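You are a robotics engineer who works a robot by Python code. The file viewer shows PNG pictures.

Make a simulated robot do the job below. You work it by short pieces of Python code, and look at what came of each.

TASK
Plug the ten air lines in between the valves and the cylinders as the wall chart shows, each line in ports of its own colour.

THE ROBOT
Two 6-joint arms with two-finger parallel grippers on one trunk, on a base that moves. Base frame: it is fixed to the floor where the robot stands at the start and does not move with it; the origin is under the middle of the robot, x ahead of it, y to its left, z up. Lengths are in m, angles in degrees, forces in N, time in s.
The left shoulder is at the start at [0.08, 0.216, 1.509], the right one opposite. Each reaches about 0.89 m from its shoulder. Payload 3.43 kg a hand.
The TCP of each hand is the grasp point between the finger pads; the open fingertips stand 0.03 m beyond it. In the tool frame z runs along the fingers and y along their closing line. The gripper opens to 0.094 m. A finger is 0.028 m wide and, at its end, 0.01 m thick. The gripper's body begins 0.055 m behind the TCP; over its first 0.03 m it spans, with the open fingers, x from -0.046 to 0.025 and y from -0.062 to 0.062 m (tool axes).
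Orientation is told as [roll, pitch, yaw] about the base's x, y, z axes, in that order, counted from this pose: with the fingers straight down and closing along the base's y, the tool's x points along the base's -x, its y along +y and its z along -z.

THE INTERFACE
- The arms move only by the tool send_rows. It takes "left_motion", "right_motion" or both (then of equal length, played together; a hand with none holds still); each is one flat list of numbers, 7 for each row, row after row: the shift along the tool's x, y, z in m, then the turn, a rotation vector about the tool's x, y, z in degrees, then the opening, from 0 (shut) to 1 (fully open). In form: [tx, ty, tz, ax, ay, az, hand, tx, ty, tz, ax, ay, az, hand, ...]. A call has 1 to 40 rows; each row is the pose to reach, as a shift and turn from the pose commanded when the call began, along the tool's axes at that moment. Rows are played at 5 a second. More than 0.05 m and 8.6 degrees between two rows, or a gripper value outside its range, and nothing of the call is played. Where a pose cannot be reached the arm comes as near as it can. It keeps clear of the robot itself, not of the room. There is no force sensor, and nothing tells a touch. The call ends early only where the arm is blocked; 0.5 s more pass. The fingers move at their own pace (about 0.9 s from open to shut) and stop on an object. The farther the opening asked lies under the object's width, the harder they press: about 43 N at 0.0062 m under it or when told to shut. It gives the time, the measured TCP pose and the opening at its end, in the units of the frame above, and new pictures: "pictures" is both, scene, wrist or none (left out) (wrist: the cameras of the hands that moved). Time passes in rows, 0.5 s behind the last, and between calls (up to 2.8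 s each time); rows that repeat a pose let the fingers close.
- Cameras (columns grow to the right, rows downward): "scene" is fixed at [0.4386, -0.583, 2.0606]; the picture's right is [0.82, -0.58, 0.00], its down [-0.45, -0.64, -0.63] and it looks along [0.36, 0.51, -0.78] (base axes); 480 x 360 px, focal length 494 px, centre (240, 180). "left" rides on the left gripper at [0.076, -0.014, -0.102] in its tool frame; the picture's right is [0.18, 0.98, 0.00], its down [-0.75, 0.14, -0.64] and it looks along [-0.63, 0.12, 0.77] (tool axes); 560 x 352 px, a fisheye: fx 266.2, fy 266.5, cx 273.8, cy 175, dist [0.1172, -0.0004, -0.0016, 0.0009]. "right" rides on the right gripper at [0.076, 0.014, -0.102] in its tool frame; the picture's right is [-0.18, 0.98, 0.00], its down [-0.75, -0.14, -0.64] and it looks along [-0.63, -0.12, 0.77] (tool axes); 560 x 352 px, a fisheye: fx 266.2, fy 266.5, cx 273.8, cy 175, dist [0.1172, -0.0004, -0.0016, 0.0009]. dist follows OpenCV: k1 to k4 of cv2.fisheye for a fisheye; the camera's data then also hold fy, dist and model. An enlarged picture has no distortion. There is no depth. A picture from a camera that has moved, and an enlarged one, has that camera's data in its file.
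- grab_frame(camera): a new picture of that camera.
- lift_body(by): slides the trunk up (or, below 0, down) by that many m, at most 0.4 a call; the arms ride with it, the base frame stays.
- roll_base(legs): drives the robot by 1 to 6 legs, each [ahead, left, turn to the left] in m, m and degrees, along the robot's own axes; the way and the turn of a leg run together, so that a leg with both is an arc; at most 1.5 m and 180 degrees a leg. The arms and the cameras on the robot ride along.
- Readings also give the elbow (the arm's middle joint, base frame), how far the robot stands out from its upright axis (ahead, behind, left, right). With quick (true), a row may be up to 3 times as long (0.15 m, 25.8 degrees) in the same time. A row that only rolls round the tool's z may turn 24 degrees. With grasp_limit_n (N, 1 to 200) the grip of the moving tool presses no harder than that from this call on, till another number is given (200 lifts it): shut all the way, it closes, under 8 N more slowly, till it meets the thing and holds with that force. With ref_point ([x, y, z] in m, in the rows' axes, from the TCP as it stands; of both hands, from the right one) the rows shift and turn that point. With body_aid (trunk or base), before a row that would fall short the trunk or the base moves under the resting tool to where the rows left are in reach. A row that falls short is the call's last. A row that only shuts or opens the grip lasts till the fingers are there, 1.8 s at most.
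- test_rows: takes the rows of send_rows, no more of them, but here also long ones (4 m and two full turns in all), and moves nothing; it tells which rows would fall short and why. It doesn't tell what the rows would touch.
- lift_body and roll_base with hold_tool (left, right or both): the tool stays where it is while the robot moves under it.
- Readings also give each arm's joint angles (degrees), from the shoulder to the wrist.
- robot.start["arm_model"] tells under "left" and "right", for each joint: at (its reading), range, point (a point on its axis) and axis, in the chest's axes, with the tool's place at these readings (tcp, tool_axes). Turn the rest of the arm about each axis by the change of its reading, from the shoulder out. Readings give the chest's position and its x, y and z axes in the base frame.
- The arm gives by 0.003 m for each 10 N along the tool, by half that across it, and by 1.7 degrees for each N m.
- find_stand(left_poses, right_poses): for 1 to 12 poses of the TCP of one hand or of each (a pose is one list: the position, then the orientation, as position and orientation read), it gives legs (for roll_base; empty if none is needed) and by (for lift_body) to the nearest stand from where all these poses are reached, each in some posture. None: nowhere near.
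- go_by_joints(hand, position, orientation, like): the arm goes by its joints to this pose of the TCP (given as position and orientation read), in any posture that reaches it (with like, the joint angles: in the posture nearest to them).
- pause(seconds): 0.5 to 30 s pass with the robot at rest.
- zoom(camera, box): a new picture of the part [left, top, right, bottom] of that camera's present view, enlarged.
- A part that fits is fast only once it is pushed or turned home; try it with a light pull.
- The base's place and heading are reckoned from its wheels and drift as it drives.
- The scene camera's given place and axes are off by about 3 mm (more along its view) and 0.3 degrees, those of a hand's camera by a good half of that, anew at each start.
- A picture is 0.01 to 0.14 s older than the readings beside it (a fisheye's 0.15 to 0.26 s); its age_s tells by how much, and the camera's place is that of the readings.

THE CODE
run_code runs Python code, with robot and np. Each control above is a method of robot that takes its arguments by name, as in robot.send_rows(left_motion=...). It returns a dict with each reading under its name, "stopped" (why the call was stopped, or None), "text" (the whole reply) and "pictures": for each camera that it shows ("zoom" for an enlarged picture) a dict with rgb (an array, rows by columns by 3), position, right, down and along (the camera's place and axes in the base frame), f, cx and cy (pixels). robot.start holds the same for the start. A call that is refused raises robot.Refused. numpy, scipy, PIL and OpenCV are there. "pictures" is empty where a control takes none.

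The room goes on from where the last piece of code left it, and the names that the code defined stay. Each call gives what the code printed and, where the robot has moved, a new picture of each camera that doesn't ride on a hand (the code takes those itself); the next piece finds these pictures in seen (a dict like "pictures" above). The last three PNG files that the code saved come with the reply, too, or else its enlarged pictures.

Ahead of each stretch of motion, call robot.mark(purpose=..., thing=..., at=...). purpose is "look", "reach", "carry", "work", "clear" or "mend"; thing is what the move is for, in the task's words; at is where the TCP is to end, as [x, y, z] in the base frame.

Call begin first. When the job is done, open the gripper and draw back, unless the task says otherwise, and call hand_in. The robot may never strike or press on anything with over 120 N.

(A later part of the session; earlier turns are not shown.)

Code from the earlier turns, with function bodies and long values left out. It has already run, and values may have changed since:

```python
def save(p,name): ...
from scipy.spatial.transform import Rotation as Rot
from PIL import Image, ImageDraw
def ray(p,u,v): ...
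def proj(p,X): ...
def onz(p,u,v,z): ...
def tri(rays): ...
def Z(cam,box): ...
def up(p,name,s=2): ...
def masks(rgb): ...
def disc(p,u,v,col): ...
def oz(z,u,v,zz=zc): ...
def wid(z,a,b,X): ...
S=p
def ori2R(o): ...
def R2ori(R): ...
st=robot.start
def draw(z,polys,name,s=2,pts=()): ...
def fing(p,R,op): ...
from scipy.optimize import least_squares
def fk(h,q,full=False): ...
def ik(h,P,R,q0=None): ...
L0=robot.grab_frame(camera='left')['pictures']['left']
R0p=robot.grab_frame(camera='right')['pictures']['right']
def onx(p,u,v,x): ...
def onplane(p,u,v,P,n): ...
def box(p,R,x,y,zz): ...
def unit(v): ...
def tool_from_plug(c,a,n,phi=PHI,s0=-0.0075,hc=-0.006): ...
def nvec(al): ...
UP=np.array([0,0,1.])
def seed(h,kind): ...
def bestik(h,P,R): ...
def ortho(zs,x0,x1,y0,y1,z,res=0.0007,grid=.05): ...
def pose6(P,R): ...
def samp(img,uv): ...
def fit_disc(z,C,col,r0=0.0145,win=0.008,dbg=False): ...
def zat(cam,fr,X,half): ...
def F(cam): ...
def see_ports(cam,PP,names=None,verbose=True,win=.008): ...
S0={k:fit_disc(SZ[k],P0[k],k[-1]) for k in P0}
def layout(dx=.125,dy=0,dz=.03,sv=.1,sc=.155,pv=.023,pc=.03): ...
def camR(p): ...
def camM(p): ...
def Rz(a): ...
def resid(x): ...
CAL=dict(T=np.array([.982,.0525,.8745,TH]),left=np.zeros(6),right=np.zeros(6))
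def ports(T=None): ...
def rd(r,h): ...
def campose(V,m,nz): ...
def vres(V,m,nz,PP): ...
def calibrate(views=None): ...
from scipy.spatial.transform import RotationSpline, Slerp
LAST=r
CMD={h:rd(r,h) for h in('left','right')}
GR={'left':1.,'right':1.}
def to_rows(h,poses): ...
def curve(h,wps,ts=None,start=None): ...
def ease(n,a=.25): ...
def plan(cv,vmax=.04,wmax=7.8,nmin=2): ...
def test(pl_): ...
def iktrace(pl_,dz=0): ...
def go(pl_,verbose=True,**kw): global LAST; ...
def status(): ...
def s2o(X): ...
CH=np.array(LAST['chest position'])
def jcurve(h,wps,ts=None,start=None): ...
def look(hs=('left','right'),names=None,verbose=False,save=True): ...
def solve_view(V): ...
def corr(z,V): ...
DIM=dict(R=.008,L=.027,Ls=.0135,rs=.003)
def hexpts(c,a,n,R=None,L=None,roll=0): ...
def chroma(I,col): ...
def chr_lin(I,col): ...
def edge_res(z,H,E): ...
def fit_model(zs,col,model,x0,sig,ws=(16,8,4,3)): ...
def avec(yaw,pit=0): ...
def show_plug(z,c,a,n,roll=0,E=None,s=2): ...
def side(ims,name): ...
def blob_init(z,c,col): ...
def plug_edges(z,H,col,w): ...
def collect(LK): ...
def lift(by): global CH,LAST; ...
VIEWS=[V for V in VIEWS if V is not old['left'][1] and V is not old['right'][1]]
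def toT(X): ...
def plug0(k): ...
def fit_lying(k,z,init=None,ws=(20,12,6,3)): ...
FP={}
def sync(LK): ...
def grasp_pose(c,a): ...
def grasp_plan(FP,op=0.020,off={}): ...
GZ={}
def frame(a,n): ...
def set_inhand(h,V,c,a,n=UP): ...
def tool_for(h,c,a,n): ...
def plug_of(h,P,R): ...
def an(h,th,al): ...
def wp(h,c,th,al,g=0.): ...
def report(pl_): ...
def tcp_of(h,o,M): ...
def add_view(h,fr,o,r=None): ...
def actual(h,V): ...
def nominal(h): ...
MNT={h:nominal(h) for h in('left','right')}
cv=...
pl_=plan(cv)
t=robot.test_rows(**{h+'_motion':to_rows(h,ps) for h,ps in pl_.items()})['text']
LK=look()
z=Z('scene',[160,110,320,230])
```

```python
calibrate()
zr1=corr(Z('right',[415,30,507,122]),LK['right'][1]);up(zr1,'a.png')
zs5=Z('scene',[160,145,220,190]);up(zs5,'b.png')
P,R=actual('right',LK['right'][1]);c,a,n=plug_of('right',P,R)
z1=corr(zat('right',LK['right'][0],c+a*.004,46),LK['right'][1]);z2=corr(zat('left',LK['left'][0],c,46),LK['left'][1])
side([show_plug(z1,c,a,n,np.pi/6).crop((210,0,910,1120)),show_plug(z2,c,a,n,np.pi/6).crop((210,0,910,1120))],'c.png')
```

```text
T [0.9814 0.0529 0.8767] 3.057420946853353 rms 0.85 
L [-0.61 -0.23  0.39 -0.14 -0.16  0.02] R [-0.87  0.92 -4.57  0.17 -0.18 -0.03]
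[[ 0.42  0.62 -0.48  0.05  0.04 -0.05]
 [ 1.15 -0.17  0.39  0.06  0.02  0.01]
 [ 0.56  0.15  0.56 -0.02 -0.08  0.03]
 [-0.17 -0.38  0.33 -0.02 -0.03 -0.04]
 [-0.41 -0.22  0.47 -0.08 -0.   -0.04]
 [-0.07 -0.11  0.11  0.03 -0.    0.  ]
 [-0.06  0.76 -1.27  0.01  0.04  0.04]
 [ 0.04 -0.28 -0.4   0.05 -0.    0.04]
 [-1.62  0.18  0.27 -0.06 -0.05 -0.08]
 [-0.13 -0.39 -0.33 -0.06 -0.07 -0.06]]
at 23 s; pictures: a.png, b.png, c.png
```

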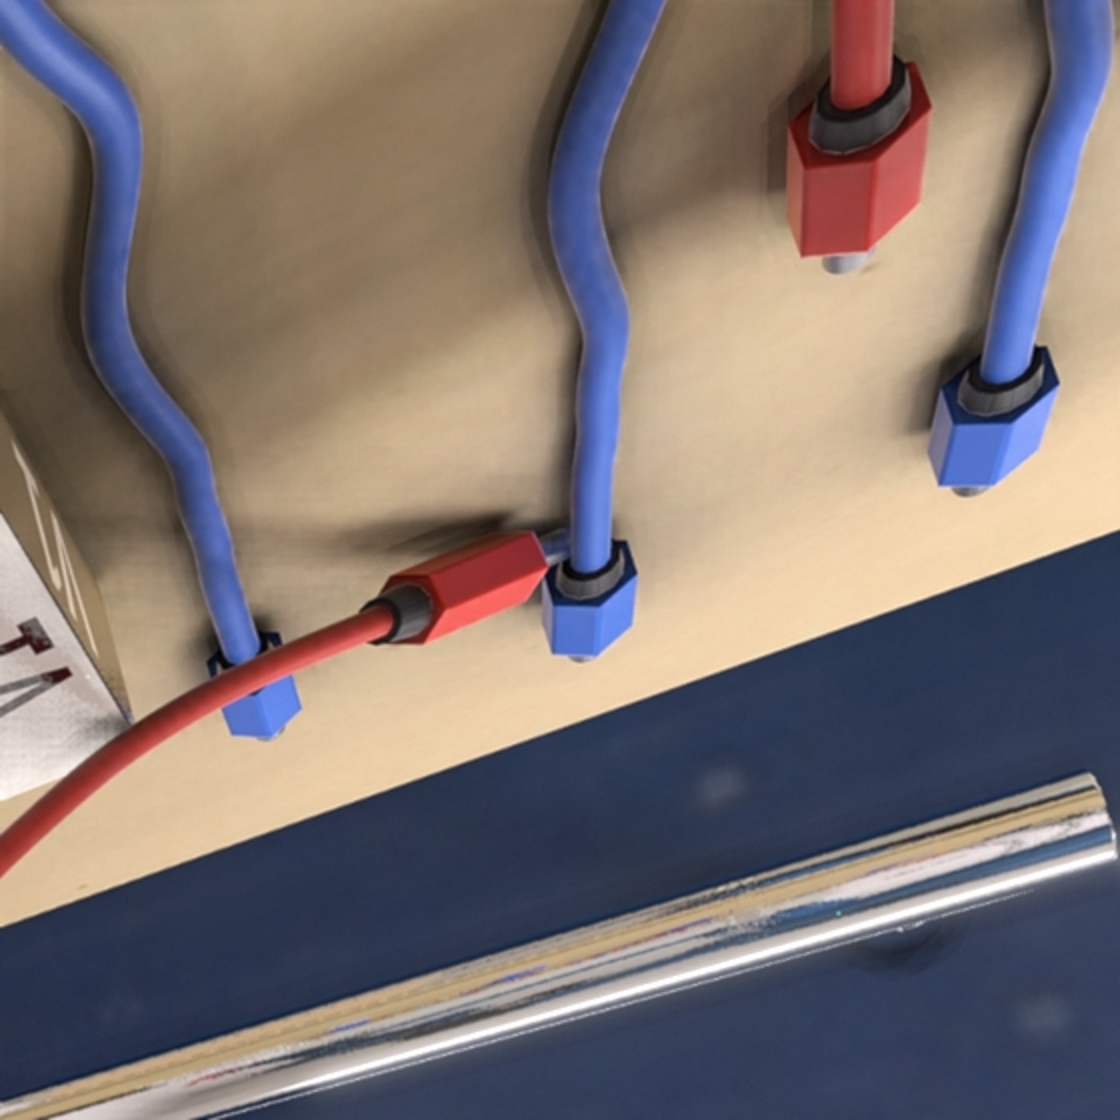

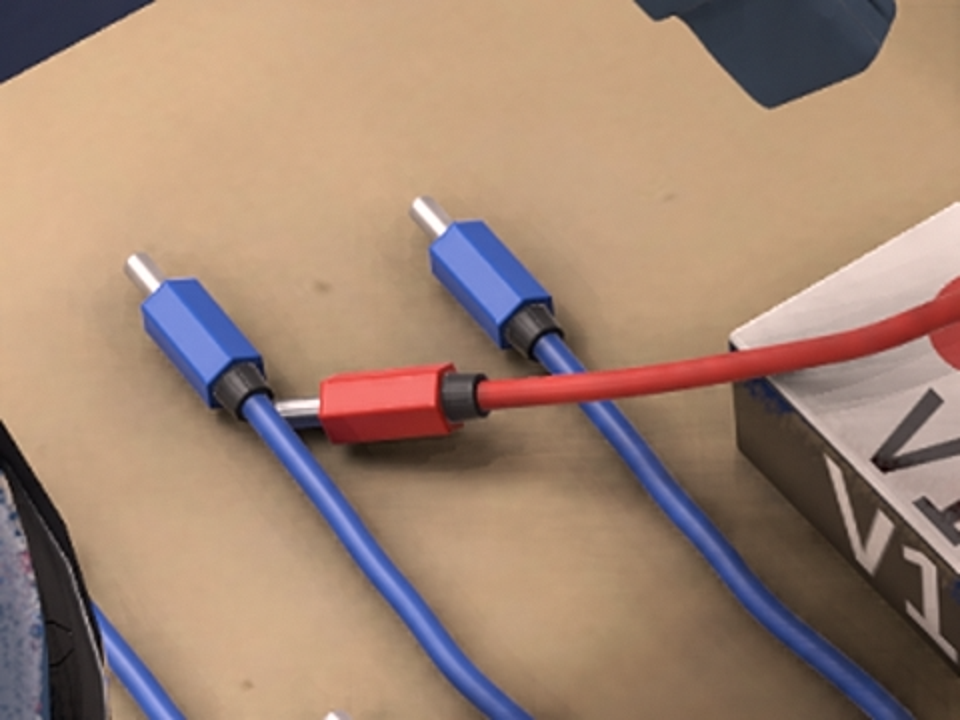

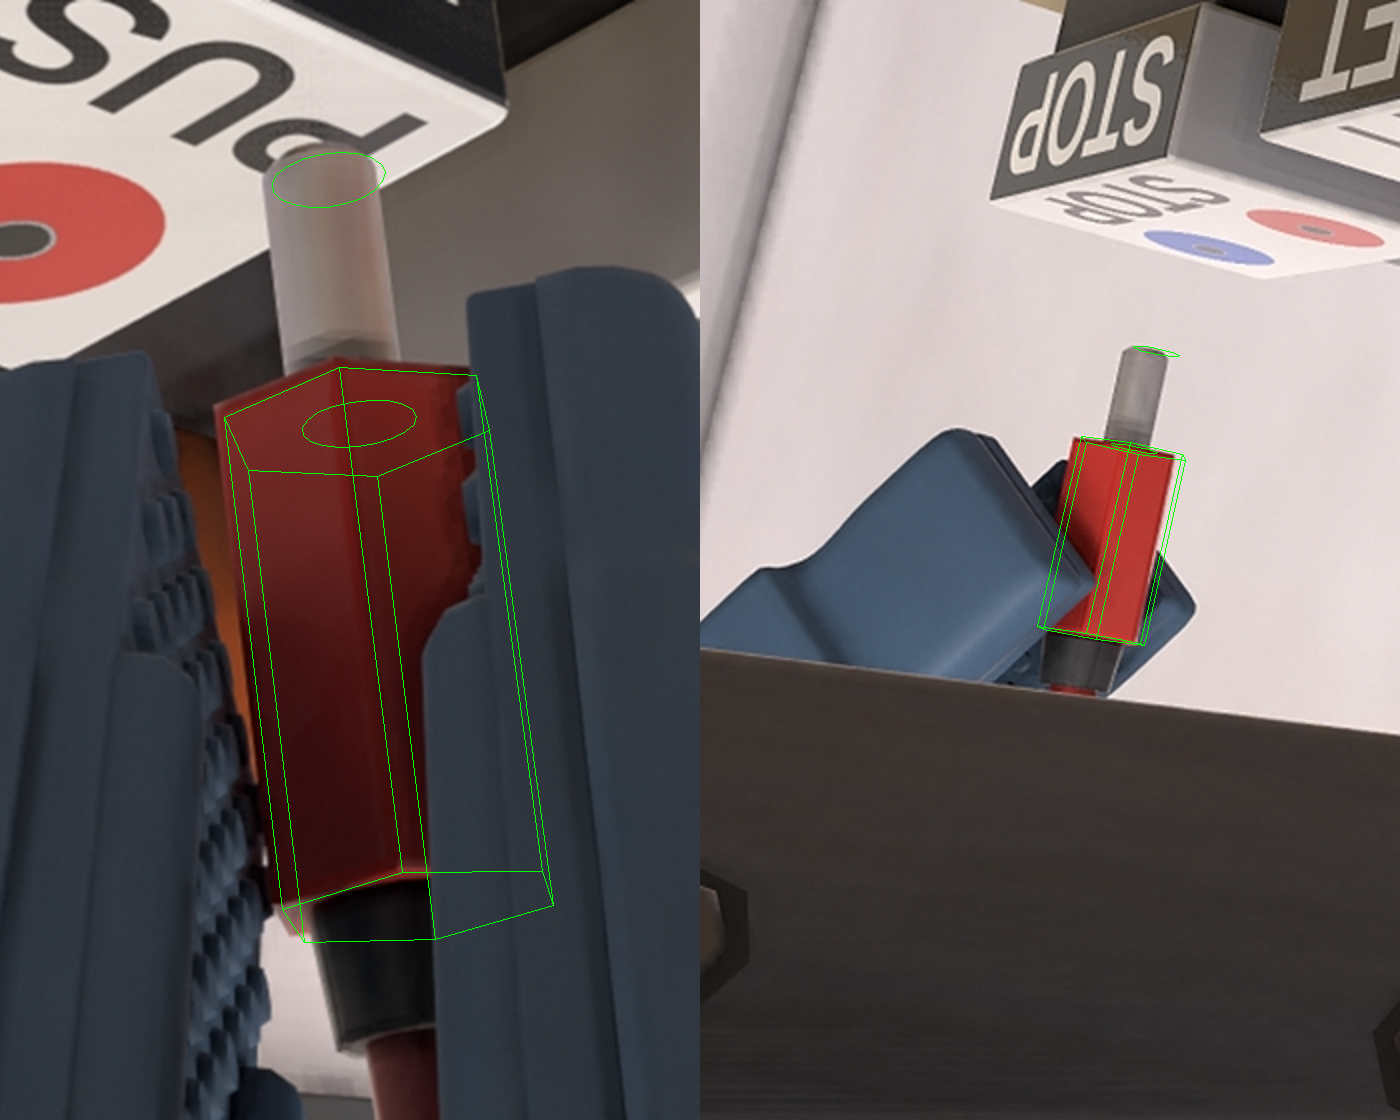

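```python
MS=camM(S);sob={k:(unit(MS.T@(v[0]-S['position'])),np.linalg.norm(v[0]-S['position'])) for k,v in S0.items()}
def scene_pose():
    PP=ports();o0=np.array(S['position'])+[-.01,-.002,.002];M0=camR(S)
    def f(x):
        M=M0@Rot.from_rotvec(x[3:]).as_matrix()
        return np.concatenate([(unit(M.T@(PP[k]-o0-x[:3]))-d)*L/5e-5 for k,(d,L) in sob.items()]+[x[:3]/.006,x[3:]/.006])
    s=least_squares(f,np.zeros(6),x_scale=1e-3);return o0+s.x[:3],M0@Rot.from_rotvec(s.x[3:]).as_matrix()
SP=scene_pose();print(SP[0])
def scorr(z):
    z=dict(z);z.update(position=SP[0],right=SP[1][:,0],down=SP[1][:,1],along=SP[1][:,2]);return z
zs5c=scorr(zs5)
A,e=tri([ray(zs5c,488/2,394/2),ray(zr1,383/2,622/2)]);print('boot end',A,e)
B,e=tri([ray(zs5c,325/2,412/2),ray(zr1,535/2,560/2)]);print('shoulder',B,e)
a=unit(B-A);c=B-a*.013
def fit_free(zs,col,c,a,n,roll=np.pi/6,sig=(.003,.003,.003,.1,.1,.3),ws=(12,7,4,3)):
    Fm=frame(a,n)
    def pose(x):
        G_=Fm@Rot.from_rotvec(x[3:6]).as_matrix();return c+Fm@x[:3],G_[:,2],G_[:,0]
    x,Es,e=fit_model(zs,col,lambda x:hexpts(*pose(x),roll=roll),np.zeros(6),sig,ws)
    print('fit d(n,b,a) mm',(x[:3]*1e3).round(2),'rot',np.degrees(x[3:]).round(1),'res',round(e,2),[len(E) for E in Es])
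    return pose(x),Es
def crop_plug(z,c,a,n,E=None,w=260,hh=380,s=2):
    u,v=proj(z,c+a*.004)*s;return show_plug(z,c,a,n,np.pi/6,E,s).crop((u-w,v-hh,u+w,v+hh))
for roll0 in(0,30):
    n0=Rot.from_rotvec(a*np.radians(roll0)).apply(UP)
    (c1,a1,n1),Es=fit_free([zs5c,zr1],'r',c,a,n0);print(c1,a1,n1)
    side([crop_plug(z,c1,a1,n1,E,260,200,4) for z,E in zip([zs5c,zr1],Es)],'ab'[roll0>0]+'.png')
```

```text
[ 0.4215 -0.5852  2.0599]
boot end [0.8827 0.331  0.8594] [np.float64(0.0005108307611533439), np.float64(0.0005108307611537018)]
shoulder [0.8574 0.3532 0.8493] [np.float64(0.0006115223222840777), np.float64(0.0006115223222840177)]
fit d(n,b,a) mm [-1.42  2.17 -1.07] rot [-4.  -1.6  8.7] res 0.34 [31, 33]
[0.8693 0.3457 0.852 ] [-0.6676  0.6744 -0.3153] [-0.1271  0.314   0.9409]
fit d(n,b,a) mm [-0.14  2.32 -1.13] rot [-2.6  0.1 -3.7] res 0.19 [31, 32]
[0.8691 0.3455 0.8521] [-0.6893  0.6581 -0.3031] [0.0999 0.5007 0.8599]
at 23 s; pictures: a.png, b.png
```

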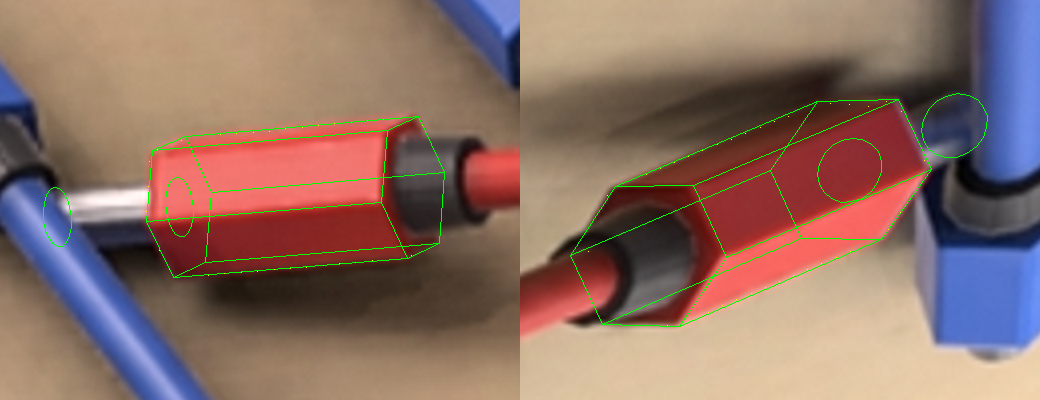

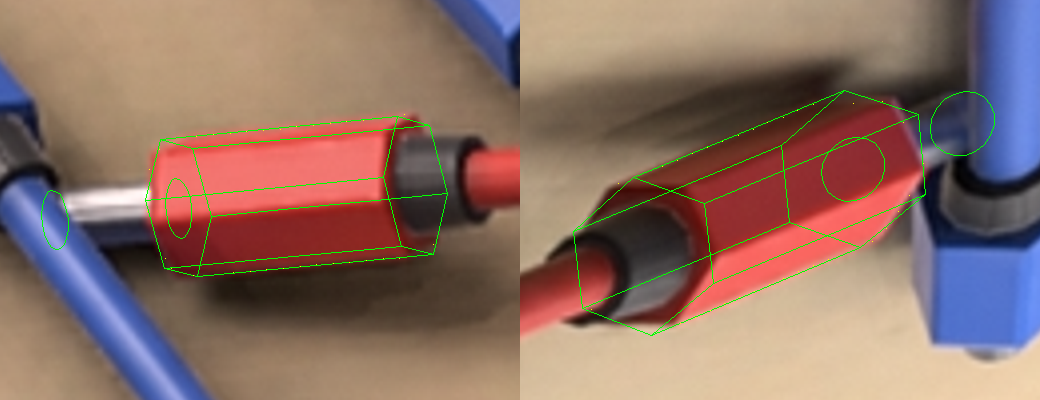

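```python
(c1,a1,n1),Es=fit_free([zs5c,zr1],'r',c,a,UP)
ZC=CAL['T'][2]-.0295
n1=unit(n1+frame(a1,UP)[:,0]);LP=(c1,a1,n1)
sync(LK)
P,R=tool_from_plug(c1+n1*.035,a1,n1,s0=-.0062,hc=-.008);print(P,R.T)
cv={'left':jcurve('left',[(P,R,.021/.094)])};pl_=plan(cv);iktrace(pl_)
print(np.array([p_[0] for p_ in pl_['left']])[::2])
def try_go(pl_,purpose,thing,**kw):
    t=robot.test_rows(**{h+'_motion':to_rows(h,ps) for h,ps in pl_.items()})['text']
    if not t.startswith('every'): print(t);return None
    h=list(pl_)[0];robot.mark(purpose=purpose,thing=thing,at=[float(x) for x in pl_[h][-1][0]])
    return go(pl_,**kw)
r=try_go(pl_,'mend','red air line (slipped plug)')
```

```text
fit d(n,b,a) mm [-1.42  2.17 -1.07] rot [-4.  -1.6  8.7] res 0.34 [31, 33]
[0.8724 0.3478 0.9115] [[-0.5631  0.6401  0.5227]
 [ 0.7237  0.6873 -0.0621]
 [-0.399   0.3433 -0.8502]]
IK miss left 1 0.05 [   2.   13.    0.   82.  -24. -115.  -56.]
left [17, 16, 15, 13, 11, 9, 6, 4, 2, 0, 'X', 'X', 'X'] [   2.   12.    0.   82.  -24. -115.  -56.]
[[0.9225 0.2922 0.9948]
 [0.9179 0.2971 0.9684]
 [0.9069 0.3077 0.9347]
 [0.8942 0.3207 0.9133]
 [0.8823 0.3343 0.905 ]
 [0.8744 0.3448 0.9082]
 [0.8724 0.3478 0.9115]]
left hand would fall short: row 11, 12, 13 (row 11: joint 5 at its end (1 is at the shoulder); short by 0.004 m and 3.0 degrees; the last pose is in reach with the trunk moved by 0.05 m; with body_aid the robot looks for a place from which the rows are in reach)
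at 23 s; pictures: scene
```

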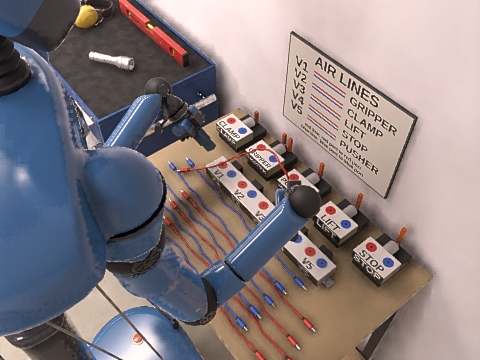

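```python
n1=Rot.from_rotvec(a1*np.radians(2)).apply(frame(a1,UP)[:,0]);print(n1);LP=(c1,a1,n1)
gp=lambda c,a,n:tool_from_plug(c,a,n,phi=np.radians(44),s0=-.0078,hc=-.008)
for hh in(0,.024): print(ik('left',gp(c1+n1*hh,a1,n1)[0]-CH,gp(c1,a1,n1)[1],LAST['left_joint angles']))
P,R=gp(c1+n1*.024,a1,n1)
f1=jcurve('left',[(P,R,.021/.094)]);f2=curve('left',[(P,R,.021/.094)])
pl_=plan({'left':f2});iktrace(pl_);print(np.array([p_[0] for p_ in pl_['left']])[::2])
r=try_go(pl_,'mend','red air line (slipped plug)')
```

```text
[-0.1969  0.2485  0.9484]
(array([   1.2574,   12.4543,    0.    ,   78.297 ,  -19.9583, -110.3769,  -51.3993]), np.float64(2.404377376336007e-12), np.float64(4.623128627832145))
(array([   2.0699,   11.44  ,    0.    ,   83.7547,  -20.8658, -114.2587,  -53.8966]), np.float64(3.8249037407910946e-08), np.float64(0.741321893342203))
left [17, 16, 13, 11, 8, 6, 4, 3, 2, 1, 1, 1] [   2.   11.    0.   84.  -21. -114.  -54.]
[[0.922  0.2927 0.9966]
 [0.9146 0.3005 0.9823]
 [0.9034 0.3122 0.9608]
 [0.8923 0.3239 0.9393]
 [0.8812 0.3356 0.9179]
 [0.8737 0.3434 0.9036]]
left [0.8729 0.3444 0.9016] err mm [ 0.1 -0.  -0.2] deg [-0.12 -0.16 -0.  ] open 0.0206 [2.0, 11.1, 0.0, 84.2, -20.8, -114.2, -53.9]
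right [ 0.9864 -0.0214  1.0199] err mm [ 0.2  1.9 -0.3] deg [ 0.03 -0.04 -0.12] open 0.0133 [-4.4, 9.3, 0.0, 103.7, 31.5, -87.4, -48.4]
chest [0.4381, 0.049, 1.4392] t 26.4
at 26 s; pictures: scene
```

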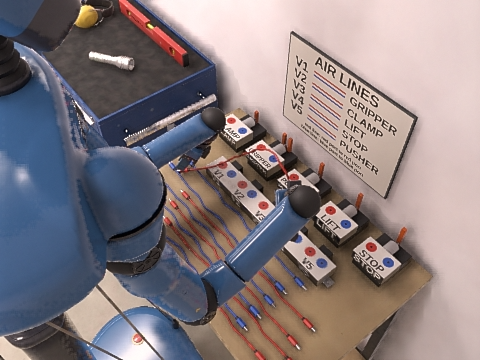

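```python
LK=look(save=False)
def zooms(X,cams=('left','right','scene')):
    out=[]
    for h in cams:
        if h=='scene':
            u,v=proj(scorr(S),X);out.append(scorr(Z('scene',[u-40,v-30,u+40,v+30])))
        else: out.append(corr(zat(h,LK[h][0],X,46),LK[h][1]))
    return out
zs=zooms(c1);(c2,a2,n2),Es=fit_free(zs,'r',c1,a1,Rot.from_rotvec(a1*np.radians(7)).apply(n1),ws=(16,9,5,3));print(c2,a2,n2)
side([crop_plug(z,c2,a2,n2,E) for z,E in zip(zs,Es)],'a.png');side([Image.fromarray(LK[h][0]['rgb']) for h in LK],'b.png')
```

```text
left ports seen ['CLAMPr']
right ports seen ['V1r', 'V3r', 'PUSHERr', 'PUSHERb', 'LIFTr', 'LIFTb']
fit d(n,b,a) mm [-0.29  1.25 -1.08] rot [ 1.   0.3 -4.1] res 0.09 [117, 29, 13]
[0.8709 0.3457 0.8519] [-0.6808  0.6646 -0.3079] [-0.1555  0.2796  0.9474]
at 26 s; pictures: a.png, b.png
```

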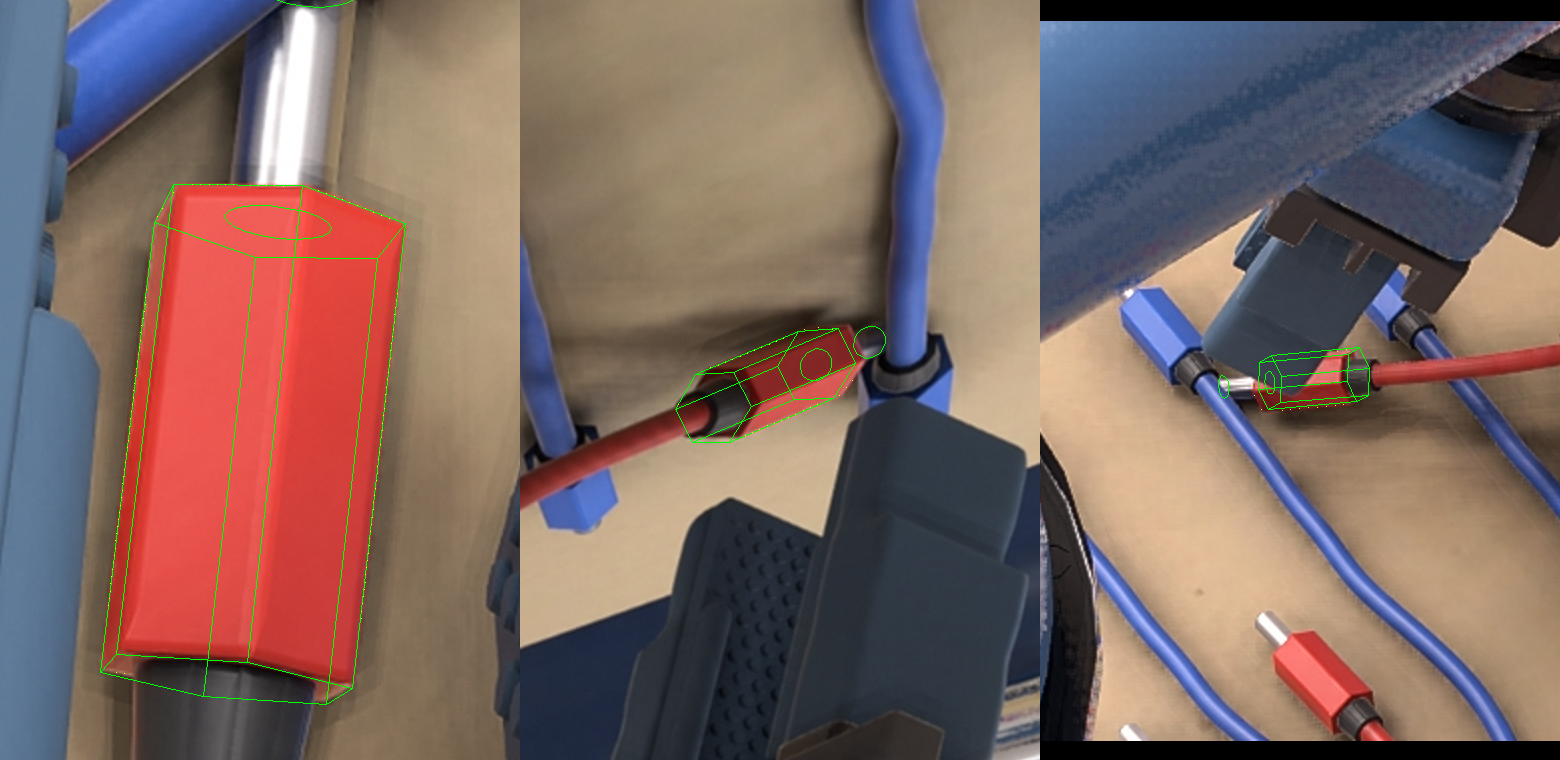

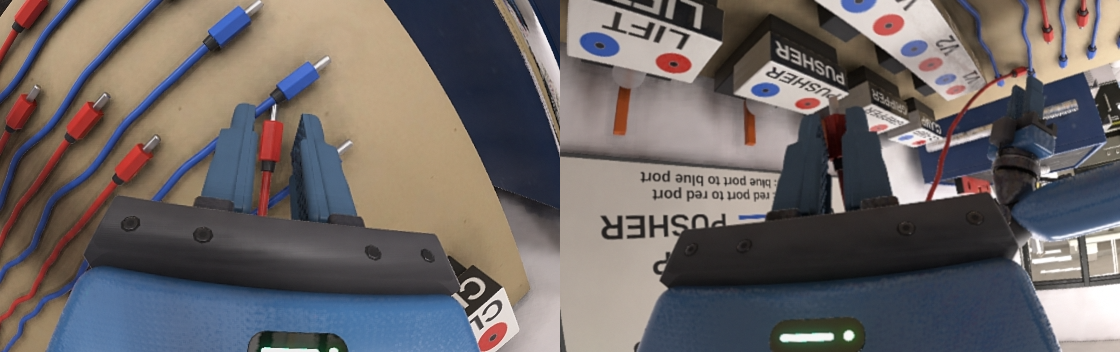

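```python
sync({'left':LK['left']});P,R=gp(c2,a2,n2);P_,R_=CMD['left'];sl=Slerp([0,1],Rot.from_matrix([R_,R]));g=GR['left']
d=P_-P;dn=n2*(d@n2)
ps=[(P+dn*fz+(d-dn)*(1-fl),sl(fl).as_matrix(),g) for fz,fl in((.8,.6),(.5,1),(.22,1),(.05,1),(0,1))]+[(P,R,0)]
r=try_go({'left':ps},'mend','red air line (slipped plug)')
```

```text
left [0.8775 0.34   0.878 ] err mm [-2.9  0.7 -0.7] deg [-0.22 -0.02  0.45] open 0.0132 [2.3, 13.7, 0.0, 76.4, -18.4, -111.8, -52.8]
right [ 0.9863 -0.0214  1.02  ] err mm [ 0.1  1.9 -0.2] deg [ 0.03 -0.04 -0.12] open 0.0133 [-4.4, 9.3, 0.0, 103.7, 31.5, -87.4, -48.4]
chest [0.4379, 0.0491, 1.4392] t 28.3
at 28 s; pictures: scene
```

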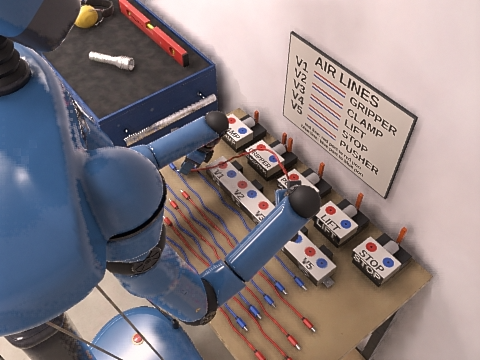

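```python
LK=look(save=False)
zs=zooms(c2);(c3,a3,n3),Es=fit_free(zs[:1],'r',c2,a2,n2,sig=(.0007,.003,.003,.05,.02,.2),ws=(20,12,5,3));print(c3,a3,n3)
set_inhand('left',LK['left'][1],c3,a3,n3)
side([crop_plug(z,c3,a3,n3,None,260,480) for z in zs],'a.png')
```

```text
left ports seen []
right ports seen ['V1r', 'V3r', 'PUSHERr', 'PUSHERb', 'LIFTr', 'LIFTb']
fit d(n,b,a) mm [-1.4  -2.14  2.02] rot [-0.8  0.3 -2.2] res 0.04 [78]
[0.8682 0.3452 0.8501] [-0.672   0.6752 -0.3042] [-0.1802  0.2494  0.9515]
left in hand [-3.6 -0.4 30.6] axis [0.7017 0.0184 0.7122]
at 28 s; pictures: a.png
```

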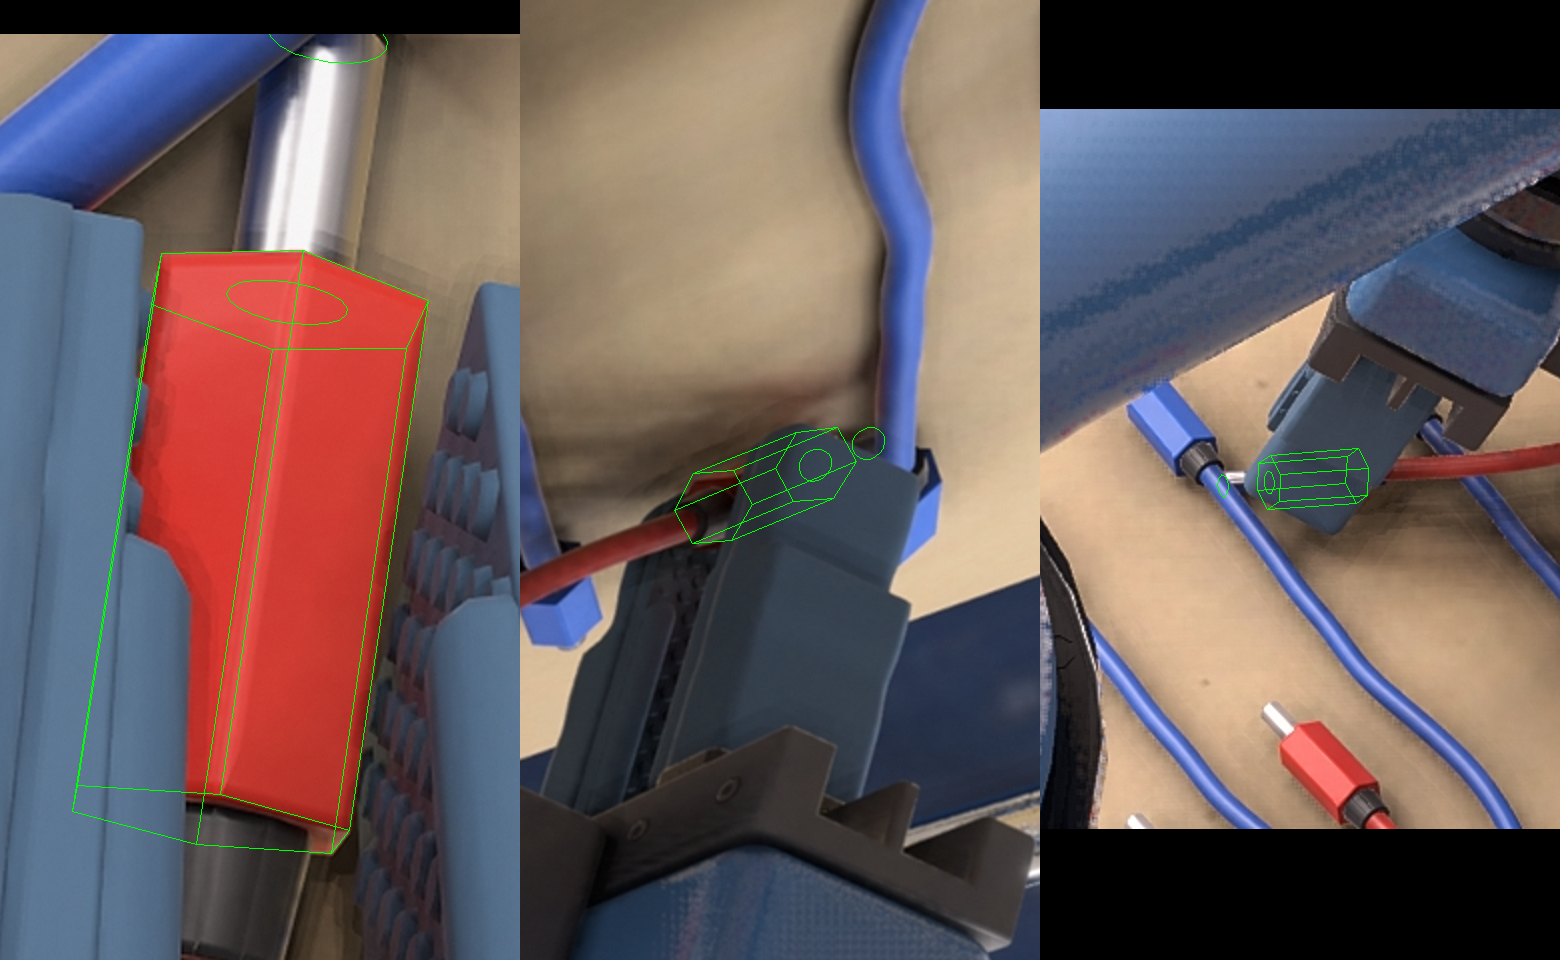

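```python
CMD['left']=((CMD['left'][0]+rd(LAST,'left')[0]+LK['left'][1]['tcp'])/3,CMD['left'][1])
PP=ports();TIP=DIM['L']/2+DIM['Ls']
def hov(h,k,al,gap=.012): return wp(h,PP[k]+UP*(TIP+gap),90,al)
P,R=CMD['left']
cv={'left':jcurve('left',[wp('left',c3+[.008,-.008,.012],26,47),wp('left',(.915,.31,.915),60,48),hov('left','V1r',48)],ts=[.15,.55,1]),
    'right':jcurve('right',[wp('right',(1.06,.15,.985),90,-50),hov('right','GRIPPERr',-45)],ts=[.55,1])}
pl_=plan(cv,vmax=.03,wmax=6);iktrace(pl_);report(pl_)
r=try_go(pl_,'carry','red air line to V1 and GRIPPER')
```

```text
left [3, 3, 4, 4, 4, 5, 6, 7, 8, 10, 11, 13, 15, 17, 20, 23, 26, 28, 31, 32, 33, 34] [ 22.   2.   0.  95.  42. -81. -69.]
right [28, 28, 29, 30, 31, 33, 35, 37, 39, 41, 43, 46, 48, 50, 53, 55, 58, 58, 55, 53, 51, 51] [-32.  36.   0.  53.  14. -51. -22.]
0 [0.869 0.345 0.85 ] [ 0.999 -0.     1.   ] sep 0.398 tilt [18, 90] wrists 0.43
2 [0.871 0.343 0.854] [1.005 0.012 1.   ] sep 0.385 tilt [20, 90] wrists 0.42
4 [0.876 0.338 0.861] [1.015 0.038 0.999] sep 0.359 tilt [25, 90] wrists 0.40
6 [0.885 0.331 0.874] [1.029 0.072 0.996] sep 0.321 tilt [34, 90] wrists 0.37
8 [0.898 0.324 0.894] [1.042 0.105 0.992] sep 0.279 tilt [46, 90] wrists 0.36
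10 [0.911 0.315 0.912] [1.055 0.138 0.987] sep 0.241 tilt [56, 90] wrists 0.35
12 [0.922 0.303 0.918] [1.067 0.167 0.982] sep 0.209 tilt [65, 90] wrists 0.34
14 [0.936 0.292 0.923] [1.078 0.196 0.972] sep 0.179 tilt [73, 90] wrists 0.33
16 [0.952 0.283 0.925] [1.088 0.221 0.961] sep 0.153 tilt [82, 90] wrists 0.32
18 [0.964 0.278 0.921] [1.093 0.237 0.951] sep 0.139 tilt [87, 90] wrists 0.31
20 [0.969 0.276 0.916] [1.096 0.243 0.946] sep 0.135 tilt [90, 90] wrists 0.31
left [0.9535 0.2944 0.9325] err mm [-0.3  0.7 -2.1] deg [0.08 0.   0.37] open 0.0132 [21.9, 1.5, 0.0, 95.7, 41.8, -81.3, -69.1]
right [1.0815 0.2256 0.9652] err mm [1.5 0.5 0.1] deg [ 0.14 -0.18  0.06] open 0.0133 [-31.7, 35.8, 0.0, 52.8, 13.8, -50.4, -22.0]
chest [0.4381, 0.0492, 1.4392] t 33.1
at 33 s; pictures: scene
```

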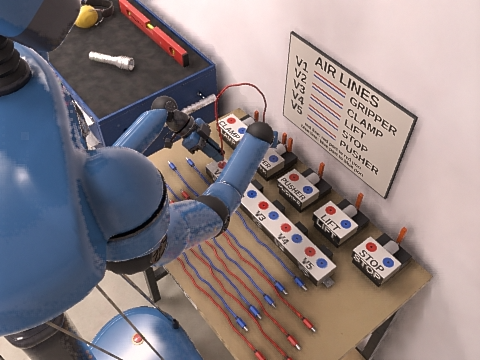

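```python
LK=look()
ims=[]
for h in('left','right'):
    c,a,n=plug_of(h,*actual(h,LK[h][1]));zs=zooms(c+a*.015,('left','right'))
    ims+=[crop_plug(z,c,a,n,None,200,480) for z in zs]
side(ims,'a.png')
```

```text
left ports seen ['V1r', 'CLAMPr', 'V1b', 'CLAMPb', 'V2r', 'V2b', 'V3r', 'V3b']
right ports seen ['CLAMPb', 'GRIPPERr', 'GRIPPERb']
Traceback (most recent call last):
  File "code48", line 5, in <module>
    c,a,n=plug_of(h,*actual(h,LK[h][1]));zs=zooms(c+a*.015,('left','right'))
                                            ~~~~~^^^^^^^^^^^^^^^^^^^^^^^^^^^
  File "code44", line 8, in zooms
    else: out.append(corr(zat(h,LK[h][0],X,46),LK[h][1]))
                     ~~~~^^^^^^^^^^^^^^^^^^^^^^^^^^^^^^^
  File "code22", line 8, in corr
    o,M=campose(V,CAL[V['h']],solve_view(V));z=dict(z);z.update(position=o,right=M[:,0],down=M[:,1],along=M[:,2]);return z
                                               ~~~~^^^
TypeError: 'NoneType' object is not iterable
at 33 s; pictures: left.png, right.png
```

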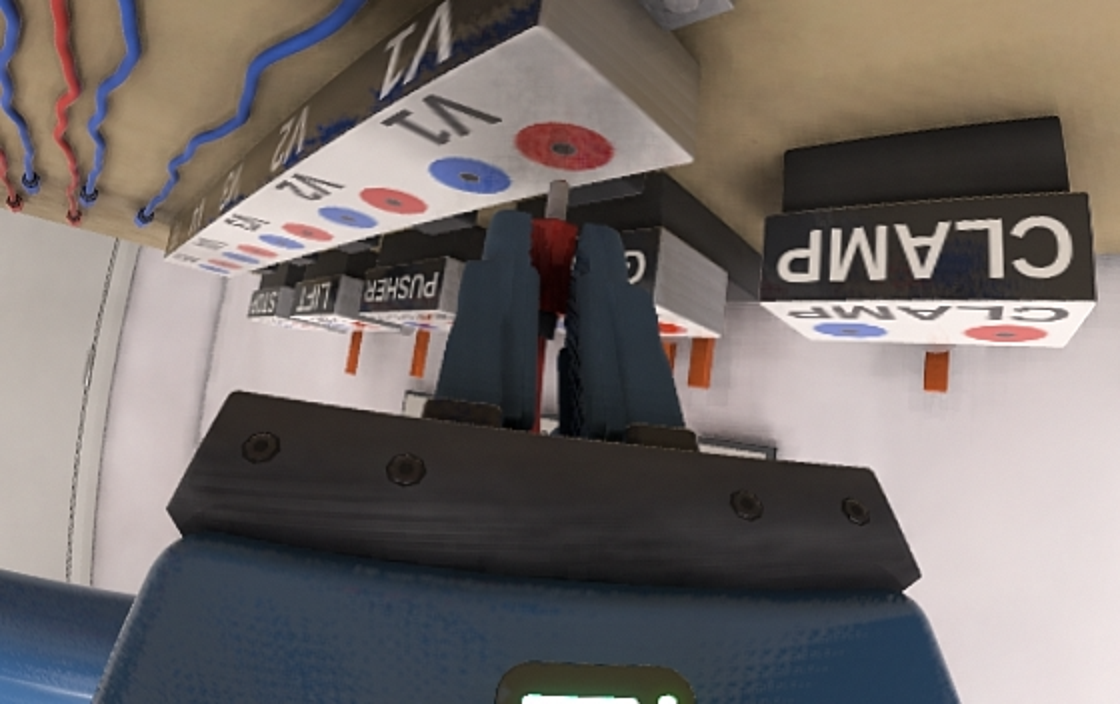

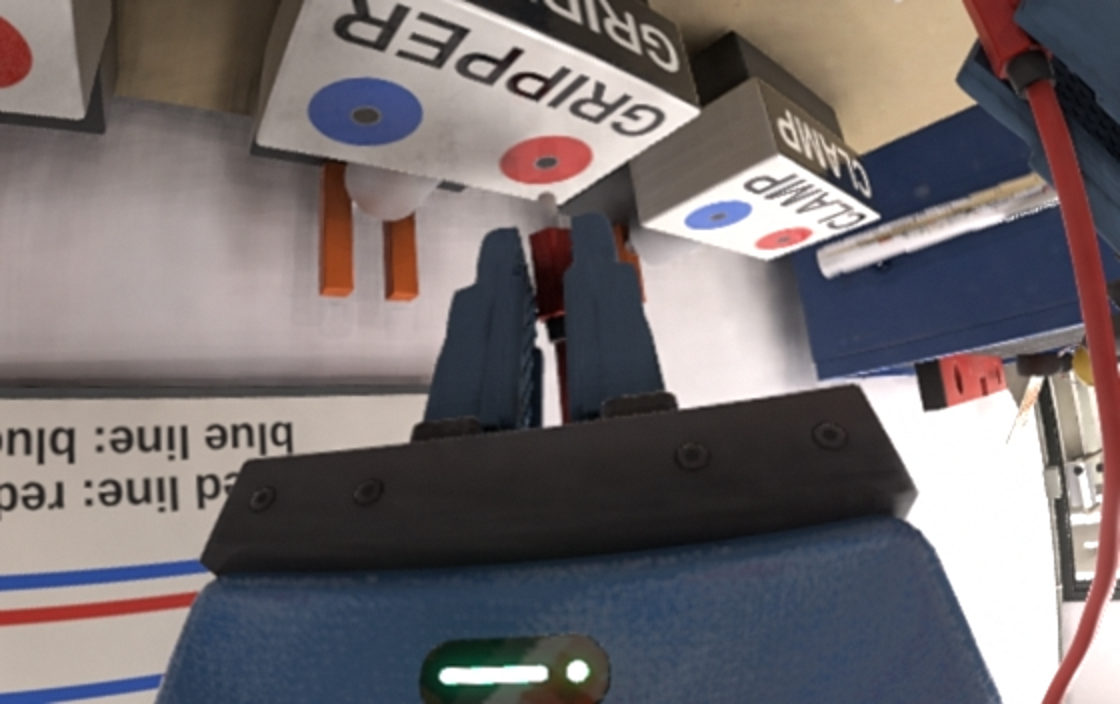

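```python
def zooms(X,cams=('left','right','scene')):
    out=[]
    for h in cams:
        if h=='scene':
            u,v=proj(scorr(S),X);out.append(scorr(Z('scene',[u-40,v-30,u+40,v+30])))
        else:
            z=zat(h,LK[h][0],X,46)
            if z is not None: out.append(corr(z,LK[h][1]))
    return out
# right in-hand pose, carried over in camera axes from the grasp picture
zg=GZ['right'];Mg=camR(zg);cc=Mg.T@(FP['right'][0]-zg['position']);Fc=Mg.T@frame(FP['right'][1],UP)
zq=corr(LK['right'][0],LK['right'][1]);Mq=camR(zq);Fw=Mq@Fc
set_inhand('right',LK['right'][1],zq['position']+Mq@cc,Fw[:,2],Fw[:,0])
def bright(z,gm=.65): z=dict(z);z['rgb']=(255*(z['rgb']/255.)**gm).astype(np.uint8);return z
TG={'left':'V1r','right':'GRIPPERr'}
def check(TG,name='a.png'):
    ims=[];out={};PP=ports()
    for h,k in TG.items():
        c,a,n=plug_of(h,*actual(h,LK[h][1]));tip=c+a*TIP;d=(tip-PP[k])*1e3;nh=unit([n[0],n[1],0])
        print(h,k,'tip-port mm',d.round(2),' n %.2f b %.2f'%(d@nh,d@np.cross(-UP,nh)),'tilt',np.degrees(a[:2]).round(1))
        z=zooms(c+a*.016,(h,))[0];out[h]=z
        im=show_plug(bright(z),c,a,n,np.pi/6);dr=ImageDraw.Draw(im);t=np.linspace(0,2*np.pi,30)
        for rr in(.0035,.015): dr.line([tuple(q) for q in proj(z,PP[k]+rr*np.stack([np.cos(t),np.sin(t),0*t],1))*2],fill=(255,255,0))
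        ims.append(im.crop((210,0,910,1120)))
    side(ims,name);return out
HZ=check(TG)
c,a,n=plug_of('left',*actual('left',LK['left'][1]));zs=zooms(c,('right','scene'))
side([crop_plug(bright(z),c,a,n,None,350,350) for z in zs],'b.png')
```

```text
right in hand [-5.5  0.3 30. ] axis [0.6427 0.0009 0.7661]
left V1r tip-port mm [-0.25  1.07 12.25]  n 0.93 b 0.58 tilt [-0.1  0.2]
right GRIPPERr tip-port mm [ 0.48 -1.77 12.87]  n 1.00 b -1.54 tilt [0.2 0. ]
at 33 s; pictures: a.png, b.png
```

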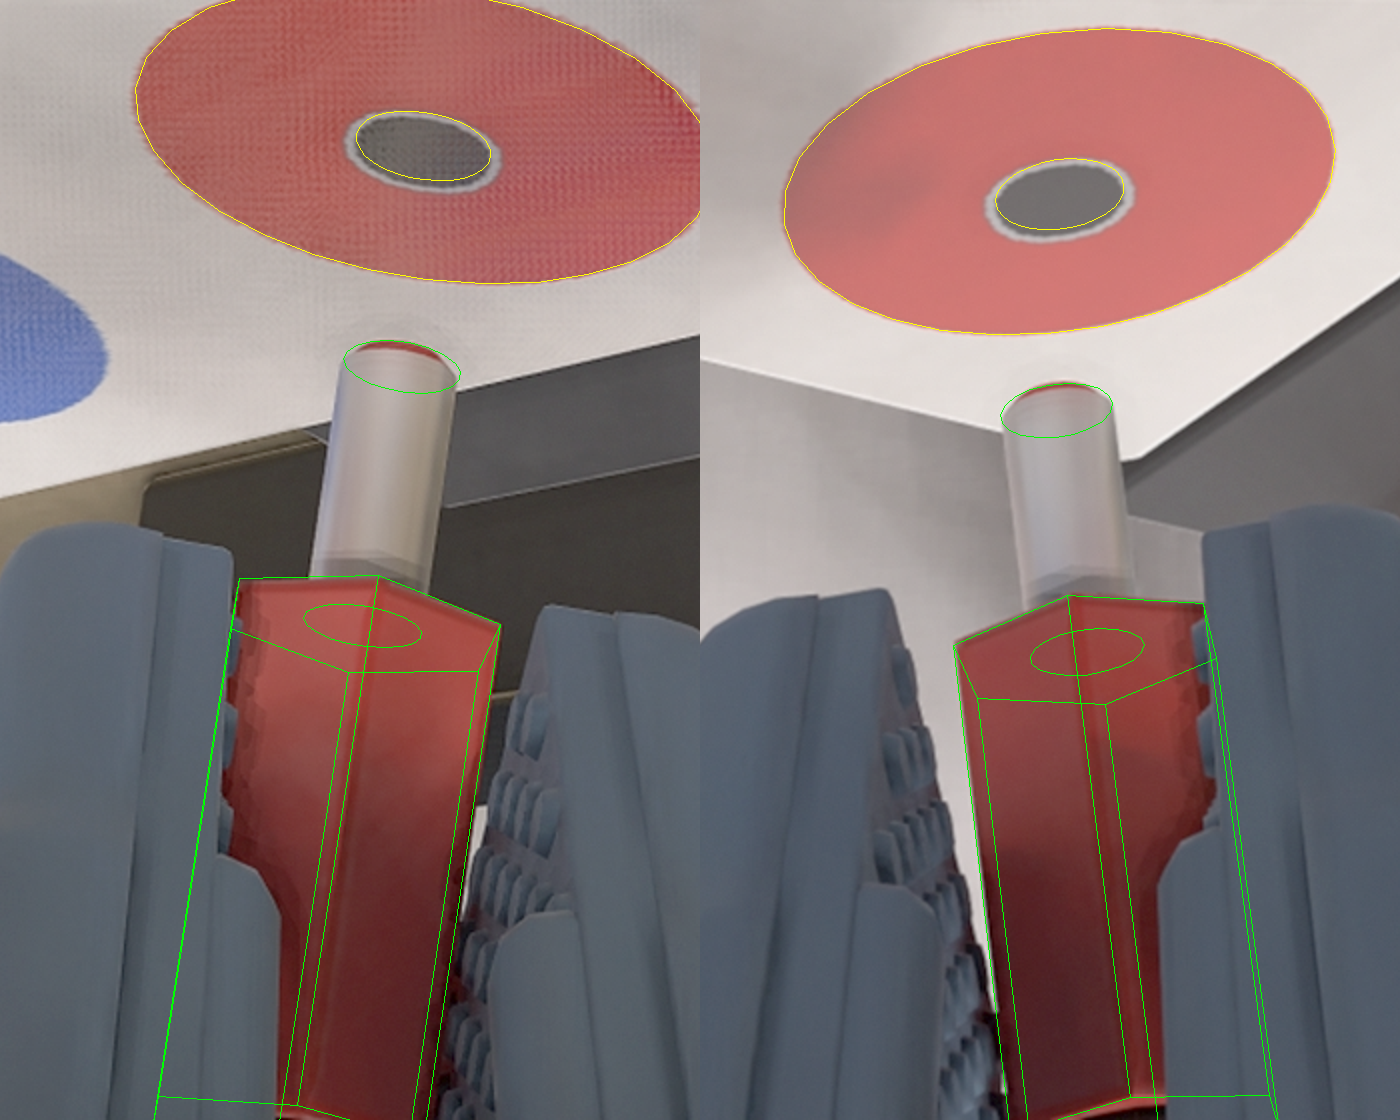

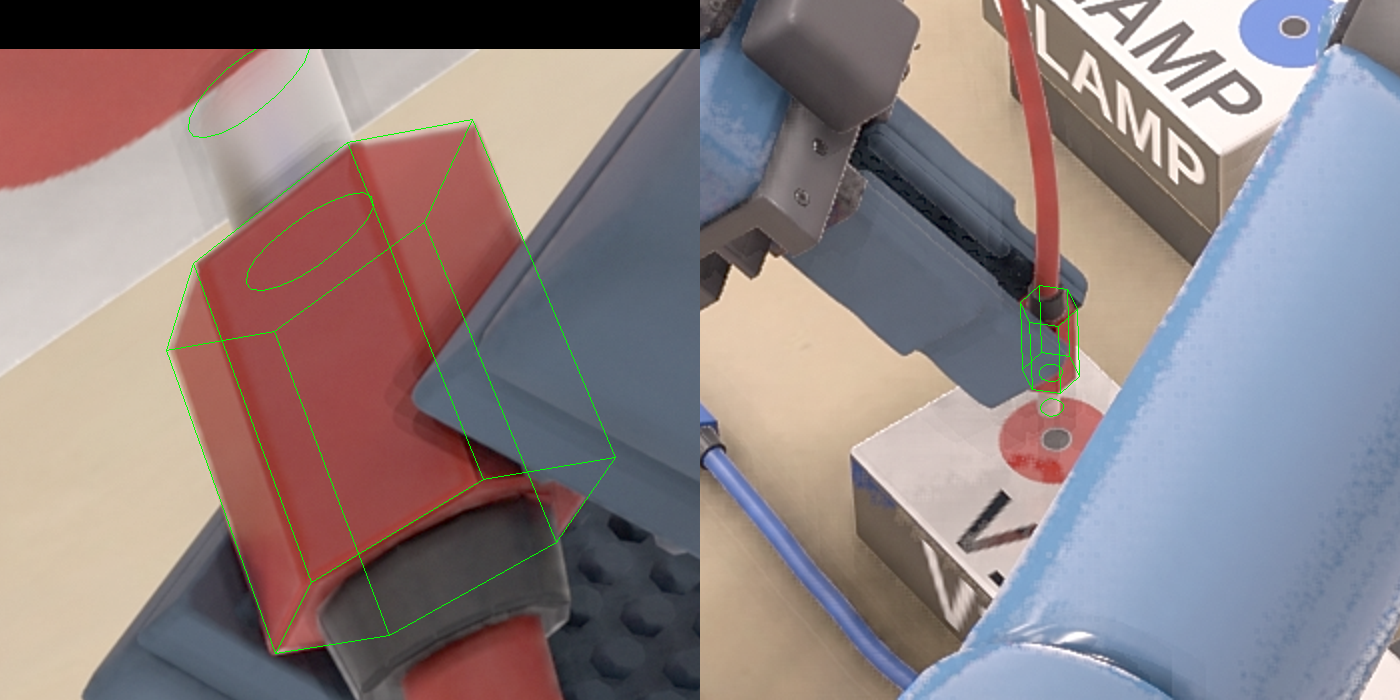

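```python
AL={'left':48,'right':-45}
def toward(TG,gaps,sync_=True,fl=None):
    if sync_: sync({h:LK[h] for h in TG})
    PP=ports();out={}
    for h,k in TG.items():
        P_,R_=CMD[h];c0,a0,n0=plug_of(h,P_,R_);nh=unit([n0[0],n0[1],0]);ps=[]
        for i,g in enumerate(gaps):
            P,R=tool_for(h,PP[k]+UP*(TIP+g),-UP,nh);f=1 if fl is None or i>=len(fl) else fl[i]
            Pq=P_+(P-P_)*f;Pq[2]=P[2];ps.append((Pq,Slerp([0,1],Rot.from_matrix([R_,R]))(f).as_matrix(),0.))
        out[h]=ps
    return out
r=try_go(toward(TG,[.008,.004,.002],fl=[.7]),'work','red air line into V1 and GRIPPER')
```

```text
left [0.9536 0.2926 0.9242] err mm [-0.1 -1.  -0.4] deg [0.08 0.   0.18] open 0.0132 [21.6, 1.5, 0.0, 93.9, 41.9, -79.9, -70.0]
right [1.0793 0.2284 0.9553] err mm [-1.7  1.9  0.5] deg [ 0.09 -0.21 -0.13] open 0.0133 [-31.9, 36.4, 0.0, 49.9, 14.1, -48.1, -22.5]
chest [0.4379, 0.0492, 1.4392] t 34.0
at 34 s; pictures: scene
```

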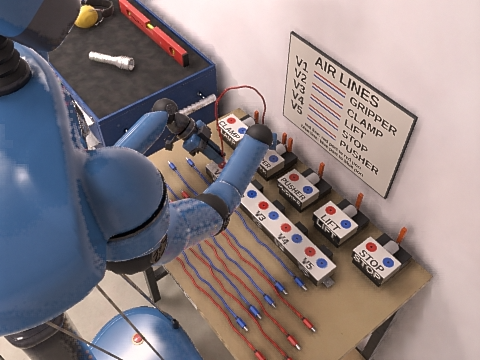

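```python
LK=look(save=False);HZ=check(TG)
```

```text
left ports seen ['V1r', 'V1b', 'V2r', 'V2b']
right ports seen ['CLAMPr', 'CLAMPb', 'GRIPPERr', 'GRIPPERb']
left V1r tip-port mm [ 0.43 -0.98  3.26]  n -0.99 b -0.39 tilt [0.1 0.1]
right GRIPPERr tip-port mm [0.36 0.55 2.71]  n -0.64 b 0.10 tilt [0.3 0. ]
at 34 s; pictures: a.png
```

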